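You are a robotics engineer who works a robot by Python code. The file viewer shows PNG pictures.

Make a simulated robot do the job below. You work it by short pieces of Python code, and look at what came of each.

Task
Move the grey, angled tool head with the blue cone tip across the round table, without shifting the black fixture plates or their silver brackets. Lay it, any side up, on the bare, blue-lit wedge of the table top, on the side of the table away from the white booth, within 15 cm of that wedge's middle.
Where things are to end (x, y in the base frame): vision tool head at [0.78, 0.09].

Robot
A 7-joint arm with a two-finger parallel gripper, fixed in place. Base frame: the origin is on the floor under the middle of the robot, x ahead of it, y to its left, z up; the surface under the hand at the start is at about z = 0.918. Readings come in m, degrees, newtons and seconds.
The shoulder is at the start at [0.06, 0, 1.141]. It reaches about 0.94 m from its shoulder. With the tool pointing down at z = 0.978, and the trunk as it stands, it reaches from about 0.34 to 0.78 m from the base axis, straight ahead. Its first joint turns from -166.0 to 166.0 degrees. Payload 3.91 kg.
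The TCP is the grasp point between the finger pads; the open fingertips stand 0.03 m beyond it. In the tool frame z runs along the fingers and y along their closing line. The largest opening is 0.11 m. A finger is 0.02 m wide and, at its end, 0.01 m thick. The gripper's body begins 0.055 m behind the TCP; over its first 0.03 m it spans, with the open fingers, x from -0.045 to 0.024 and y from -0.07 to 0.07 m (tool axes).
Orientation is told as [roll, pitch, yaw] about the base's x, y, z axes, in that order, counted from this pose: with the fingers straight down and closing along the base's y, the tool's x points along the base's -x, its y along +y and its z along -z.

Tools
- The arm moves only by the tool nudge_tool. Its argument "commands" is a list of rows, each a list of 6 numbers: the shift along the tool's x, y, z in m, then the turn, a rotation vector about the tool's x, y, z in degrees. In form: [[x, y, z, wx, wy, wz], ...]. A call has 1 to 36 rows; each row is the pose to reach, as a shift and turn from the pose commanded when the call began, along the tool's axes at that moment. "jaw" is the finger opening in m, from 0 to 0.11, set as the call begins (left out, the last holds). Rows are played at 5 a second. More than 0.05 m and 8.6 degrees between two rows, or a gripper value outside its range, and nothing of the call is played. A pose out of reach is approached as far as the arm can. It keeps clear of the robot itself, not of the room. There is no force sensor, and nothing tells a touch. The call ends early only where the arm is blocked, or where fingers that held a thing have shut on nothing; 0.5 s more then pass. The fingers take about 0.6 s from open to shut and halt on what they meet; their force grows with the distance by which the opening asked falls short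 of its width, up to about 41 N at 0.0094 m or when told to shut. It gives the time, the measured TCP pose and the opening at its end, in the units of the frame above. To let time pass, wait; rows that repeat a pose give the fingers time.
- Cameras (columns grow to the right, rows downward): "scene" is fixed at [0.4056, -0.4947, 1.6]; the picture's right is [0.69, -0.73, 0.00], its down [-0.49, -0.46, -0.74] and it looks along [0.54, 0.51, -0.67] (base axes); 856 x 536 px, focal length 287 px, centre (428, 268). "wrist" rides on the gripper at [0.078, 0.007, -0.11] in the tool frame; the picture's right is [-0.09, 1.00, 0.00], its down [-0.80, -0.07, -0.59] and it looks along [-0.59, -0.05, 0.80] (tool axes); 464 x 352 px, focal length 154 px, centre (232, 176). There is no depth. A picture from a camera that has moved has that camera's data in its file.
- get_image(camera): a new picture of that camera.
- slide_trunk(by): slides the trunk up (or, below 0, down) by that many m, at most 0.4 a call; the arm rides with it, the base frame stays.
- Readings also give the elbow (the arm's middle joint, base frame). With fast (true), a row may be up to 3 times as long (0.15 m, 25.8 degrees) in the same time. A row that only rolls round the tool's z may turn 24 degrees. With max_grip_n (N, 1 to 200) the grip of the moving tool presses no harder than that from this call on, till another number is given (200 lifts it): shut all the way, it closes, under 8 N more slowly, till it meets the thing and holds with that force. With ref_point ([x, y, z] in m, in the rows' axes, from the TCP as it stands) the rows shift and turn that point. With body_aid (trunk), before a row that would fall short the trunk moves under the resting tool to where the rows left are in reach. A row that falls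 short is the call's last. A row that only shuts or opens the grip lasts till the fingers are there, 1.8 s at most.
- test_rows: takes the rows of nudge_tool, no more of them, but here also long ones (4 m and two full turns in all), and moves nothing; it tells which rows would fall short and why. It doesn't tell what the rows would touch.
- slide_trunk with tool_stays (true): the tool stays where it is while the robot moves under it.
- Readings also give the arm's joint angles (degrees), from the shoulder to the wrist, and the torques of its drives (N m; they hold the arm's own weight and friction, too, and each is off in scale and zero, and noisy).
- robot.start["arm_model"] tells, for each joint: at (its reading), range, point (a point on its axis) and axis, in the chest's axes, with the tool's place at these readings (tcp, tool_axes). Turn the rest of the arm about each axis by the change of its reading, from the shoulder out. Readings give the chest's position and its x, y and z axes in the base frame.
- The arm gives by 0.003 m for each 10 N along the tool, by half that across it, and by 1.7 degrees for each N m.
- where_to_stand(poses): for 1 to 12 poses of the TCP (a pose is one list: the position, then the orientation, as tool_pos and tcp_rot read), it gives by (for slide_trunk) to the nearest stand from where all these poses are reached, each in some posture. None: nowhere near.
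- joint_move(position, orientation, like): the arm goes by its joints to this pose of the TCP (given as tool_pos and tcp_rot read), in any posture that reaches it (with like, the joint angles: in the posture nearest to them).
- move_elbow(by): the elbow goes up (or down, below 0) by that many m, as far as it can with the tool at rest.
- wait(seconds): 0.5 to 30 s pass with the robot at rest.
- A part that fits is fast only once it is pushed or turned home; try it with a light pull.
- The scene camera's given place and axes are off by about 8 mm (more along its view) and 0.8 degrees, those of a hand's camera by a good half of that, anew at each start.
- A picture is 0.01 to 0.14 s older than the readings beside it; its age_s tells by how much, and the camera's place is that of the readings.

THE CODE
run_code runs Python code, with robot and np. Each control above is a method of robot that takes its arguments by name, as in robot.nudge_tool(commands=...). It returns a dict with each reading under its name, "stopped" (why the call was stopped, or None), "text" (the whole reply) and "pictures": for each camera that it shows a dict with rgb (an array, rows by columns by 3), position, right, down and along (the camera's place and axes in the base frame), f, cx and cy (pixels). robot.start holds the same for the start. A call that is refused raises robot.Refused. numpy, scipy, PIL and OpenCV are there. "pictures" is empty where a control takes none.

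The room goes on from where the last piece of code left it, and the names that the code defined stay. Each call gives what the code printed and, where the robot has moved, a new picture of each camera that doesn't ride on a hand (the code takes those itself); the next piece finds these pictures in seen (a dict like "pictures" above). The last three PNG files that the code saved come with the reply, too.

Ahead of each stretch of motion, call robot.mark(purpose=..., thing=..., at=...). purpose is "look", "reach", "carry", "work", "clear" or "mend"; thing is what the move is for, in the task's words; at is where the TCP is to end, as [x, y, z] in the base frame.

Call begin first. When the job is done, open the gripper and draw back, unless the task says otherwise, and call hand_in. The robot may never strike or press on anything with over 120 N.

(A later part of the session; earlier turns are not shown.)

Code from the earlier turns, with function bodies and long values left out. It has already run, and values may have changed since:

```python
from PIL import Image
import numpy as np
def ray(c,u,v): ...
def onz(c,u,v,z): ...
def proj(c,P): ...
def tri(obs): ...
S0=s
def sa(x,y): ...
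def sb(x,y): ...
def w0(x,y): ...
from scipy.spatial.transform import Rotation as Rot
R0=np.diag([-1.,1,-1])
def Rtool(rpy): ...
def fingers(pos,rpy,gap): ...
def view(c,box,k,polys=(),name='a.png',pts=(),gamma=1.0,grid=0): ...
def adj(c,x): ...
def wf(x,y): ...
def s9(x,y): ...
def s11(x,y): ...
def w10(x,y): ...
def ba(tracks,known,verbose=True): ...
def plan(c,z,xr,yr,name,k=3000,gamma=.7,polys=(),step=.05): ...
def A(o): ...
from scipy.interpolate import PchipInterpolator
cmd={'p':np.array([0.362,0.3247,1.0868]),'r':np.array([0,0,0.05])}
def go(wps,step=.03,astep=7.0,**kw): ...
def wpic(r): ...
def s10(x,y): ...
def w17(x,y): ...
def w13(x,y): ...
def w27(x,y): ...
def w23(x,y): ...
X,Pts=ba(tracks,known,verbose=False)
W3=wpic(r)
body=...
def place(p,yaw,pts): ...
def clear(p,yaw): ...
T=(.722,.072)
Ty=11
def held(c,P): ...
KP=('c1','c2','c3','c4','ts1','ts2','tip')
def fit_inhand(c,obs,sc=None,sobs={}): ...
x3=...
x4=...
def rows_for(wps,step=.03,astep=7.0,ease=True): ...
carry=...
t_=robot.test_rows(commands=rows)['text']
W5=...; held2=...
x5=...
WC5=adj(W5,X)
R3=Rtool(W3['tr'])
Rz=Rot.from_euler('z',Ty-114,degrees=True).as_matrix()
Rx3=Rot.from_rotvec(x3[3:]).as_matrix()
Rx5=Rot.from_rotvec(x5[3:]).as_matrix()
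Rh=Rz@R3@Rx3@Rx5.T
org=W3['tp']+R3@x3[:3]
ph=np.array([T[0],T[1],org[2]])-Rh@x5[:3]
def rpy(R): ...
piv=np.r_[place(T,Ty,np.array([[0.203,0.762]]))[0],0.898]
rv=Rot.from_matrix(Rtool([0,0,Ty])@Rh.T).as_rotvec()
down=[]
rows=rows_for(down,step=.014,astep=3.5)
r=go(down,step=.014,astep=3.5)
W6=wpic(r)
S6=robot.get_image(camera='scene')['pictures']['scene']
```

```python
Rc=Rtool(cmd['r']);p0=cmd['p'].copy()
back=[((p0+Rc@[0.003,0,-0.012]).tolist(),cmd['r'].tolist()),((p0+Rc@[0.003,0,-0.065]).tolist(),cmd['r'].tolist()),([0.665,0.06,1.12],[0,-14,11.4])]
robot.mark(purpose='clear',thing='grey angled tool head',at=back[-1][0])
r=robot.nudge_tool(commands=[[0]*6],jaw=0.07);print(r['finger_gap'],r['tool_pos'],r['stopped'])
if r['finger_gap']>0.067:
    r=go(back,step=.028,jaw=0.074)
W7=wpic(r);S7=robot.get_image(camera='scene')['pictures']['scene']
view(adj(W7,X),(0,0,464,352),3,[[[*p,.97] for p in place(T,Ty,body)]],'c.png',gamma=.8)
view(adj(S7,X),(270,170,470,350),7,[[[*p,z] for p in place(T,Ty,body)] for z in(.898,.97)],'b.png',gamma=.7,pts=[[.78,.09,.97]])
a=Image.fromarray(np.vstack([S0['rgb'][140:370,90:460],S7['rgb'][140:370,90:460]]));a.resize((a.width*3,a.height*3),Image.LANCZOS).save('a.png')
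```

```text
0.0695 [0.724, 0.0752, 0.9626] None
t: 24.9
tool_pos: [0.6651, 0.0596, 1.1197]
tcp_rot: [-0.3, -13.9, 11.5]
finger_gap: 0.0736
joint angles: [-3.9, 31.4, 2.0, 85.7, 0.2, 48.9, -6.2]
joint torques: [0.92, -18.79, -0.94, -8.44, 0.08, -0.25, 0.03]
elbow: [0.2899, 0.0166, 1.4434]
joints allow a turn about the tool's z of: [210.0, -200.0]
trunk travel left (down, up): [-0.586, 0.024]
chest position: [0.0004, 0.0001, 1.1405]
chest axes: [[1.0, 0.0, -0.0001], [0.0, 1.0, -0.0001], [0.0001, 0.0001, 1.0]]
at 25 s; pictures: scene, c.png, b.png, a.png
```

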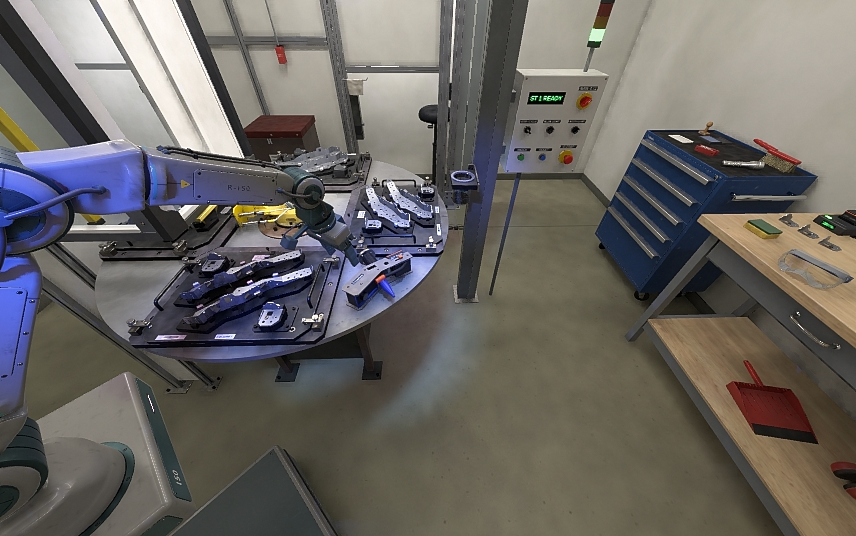

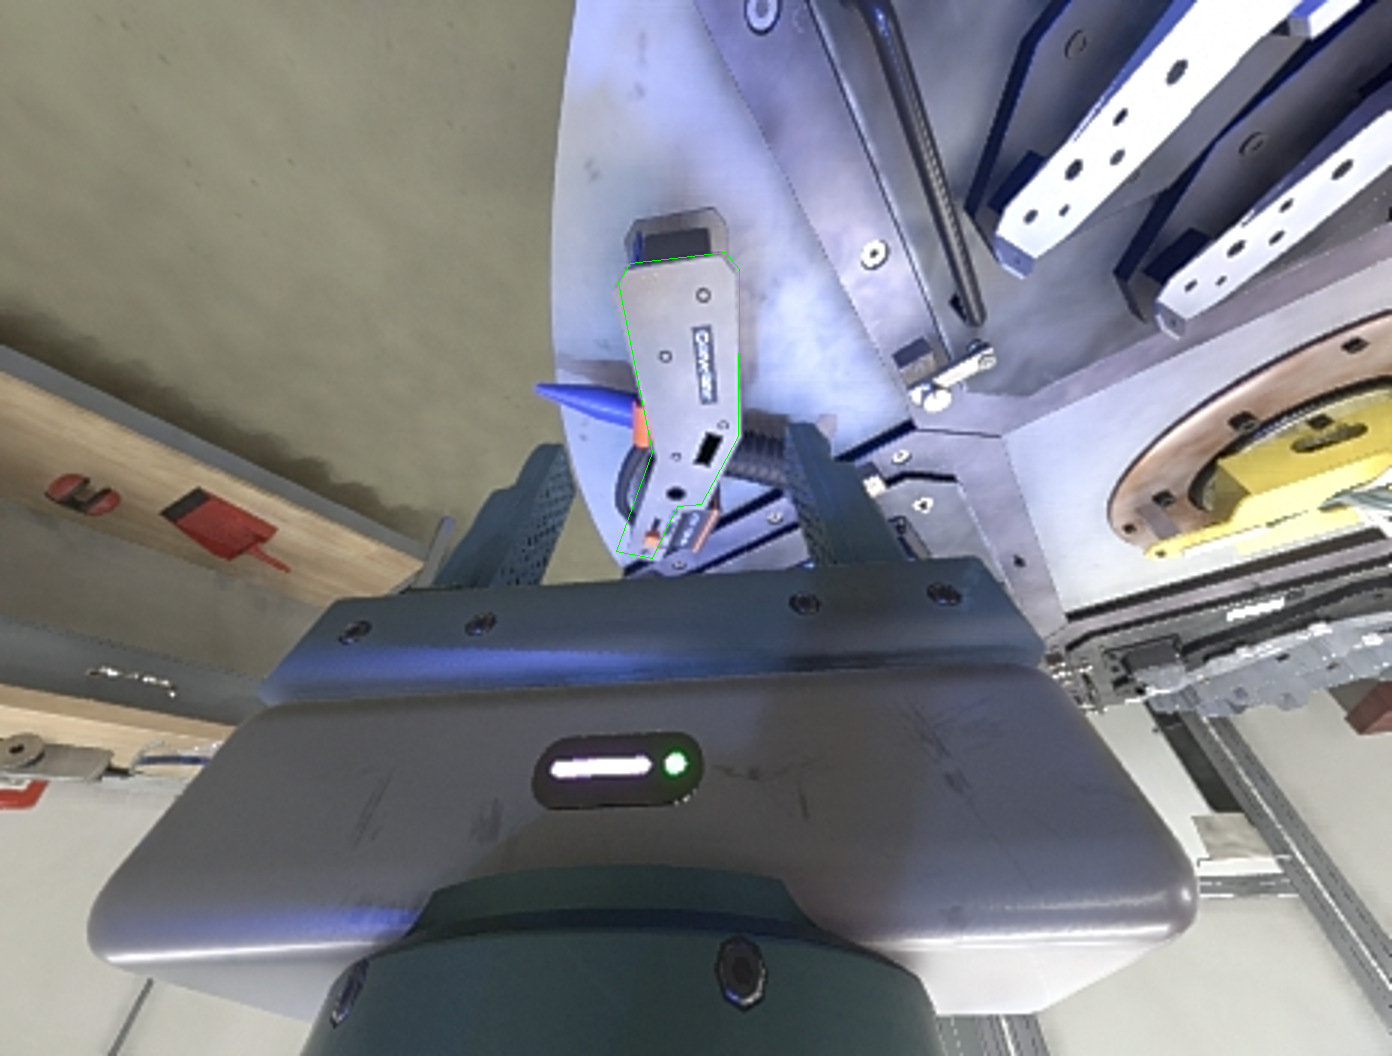

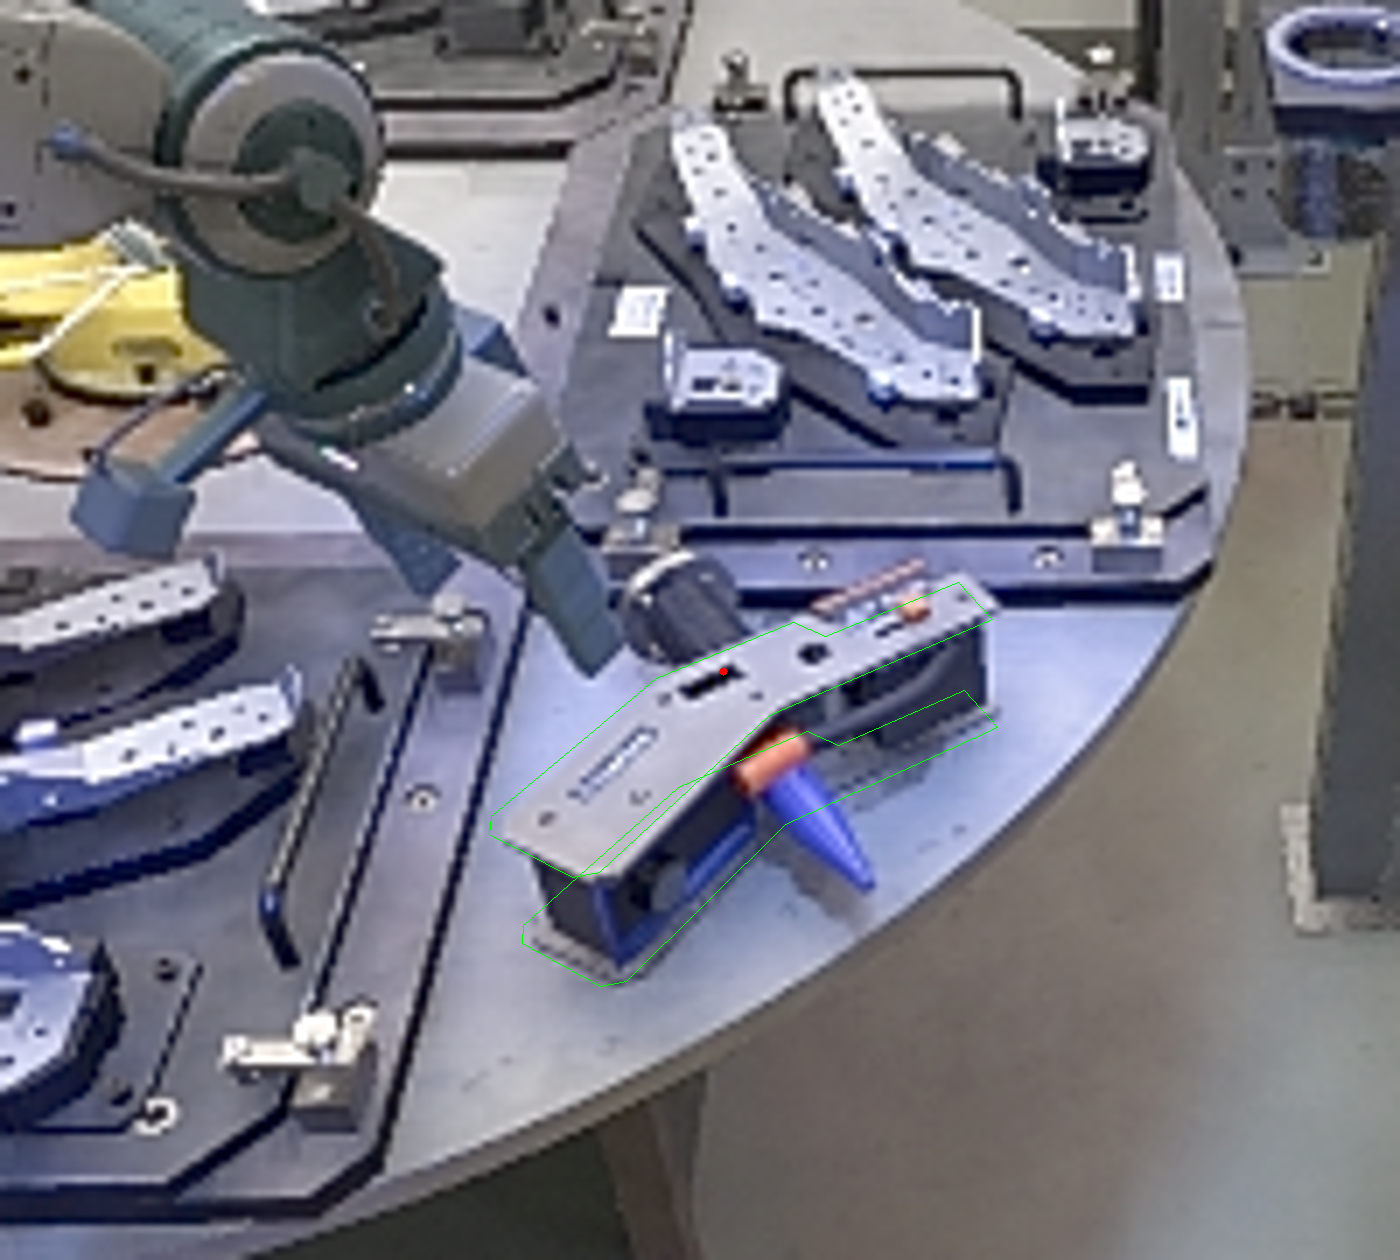

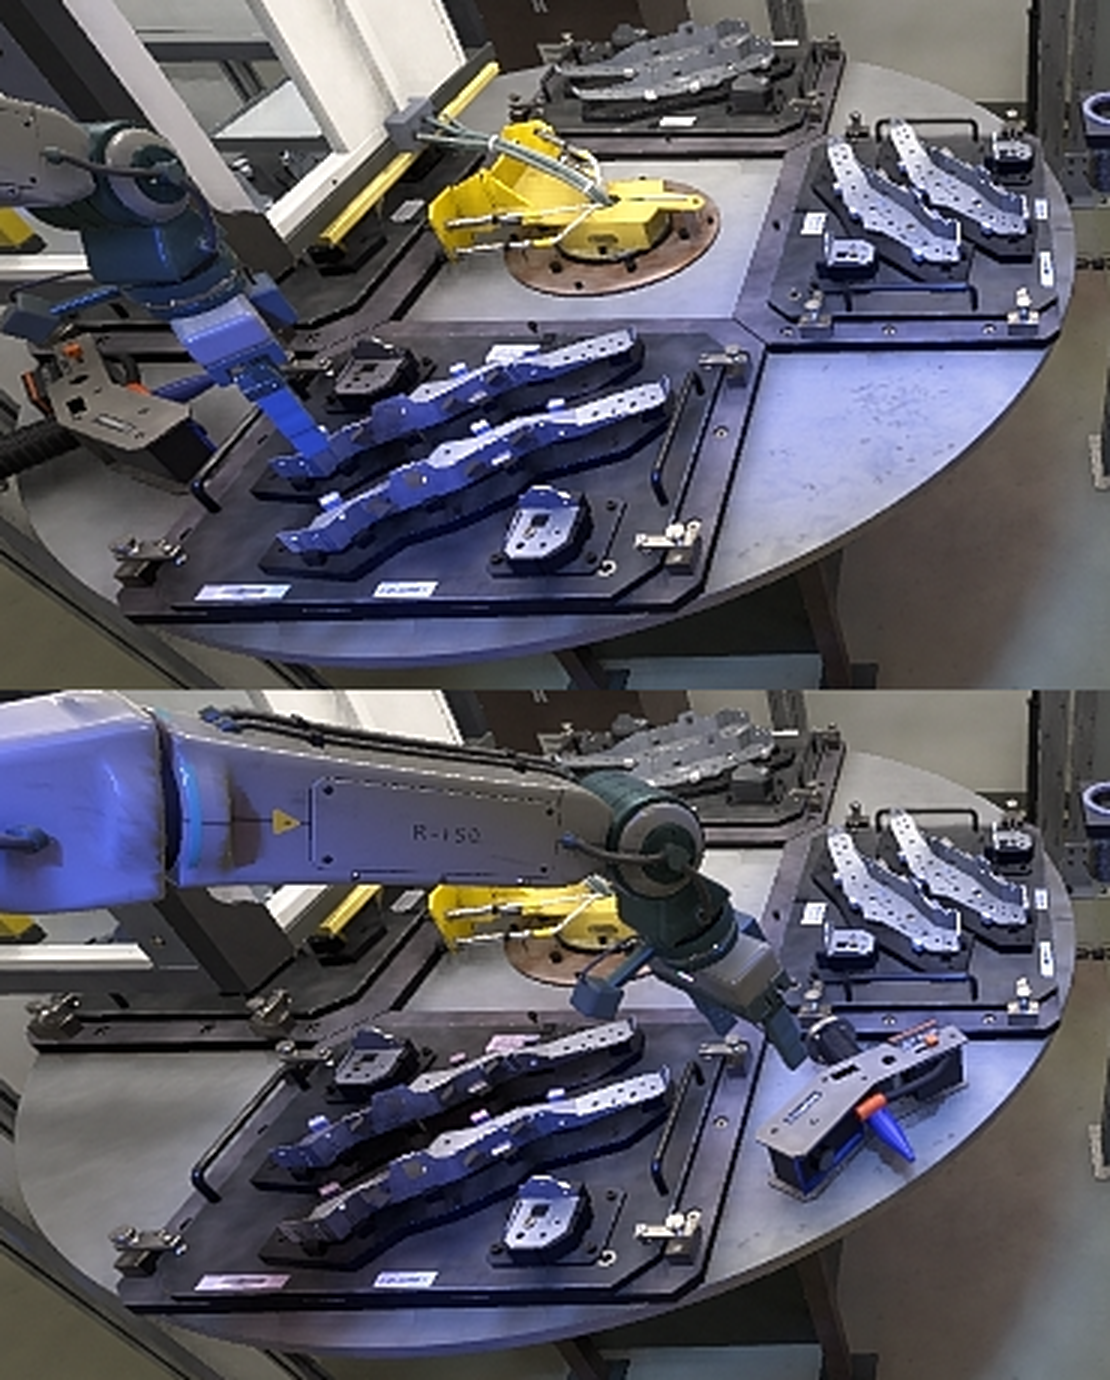

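Request:
hand_in()

```text
Handed in.
```

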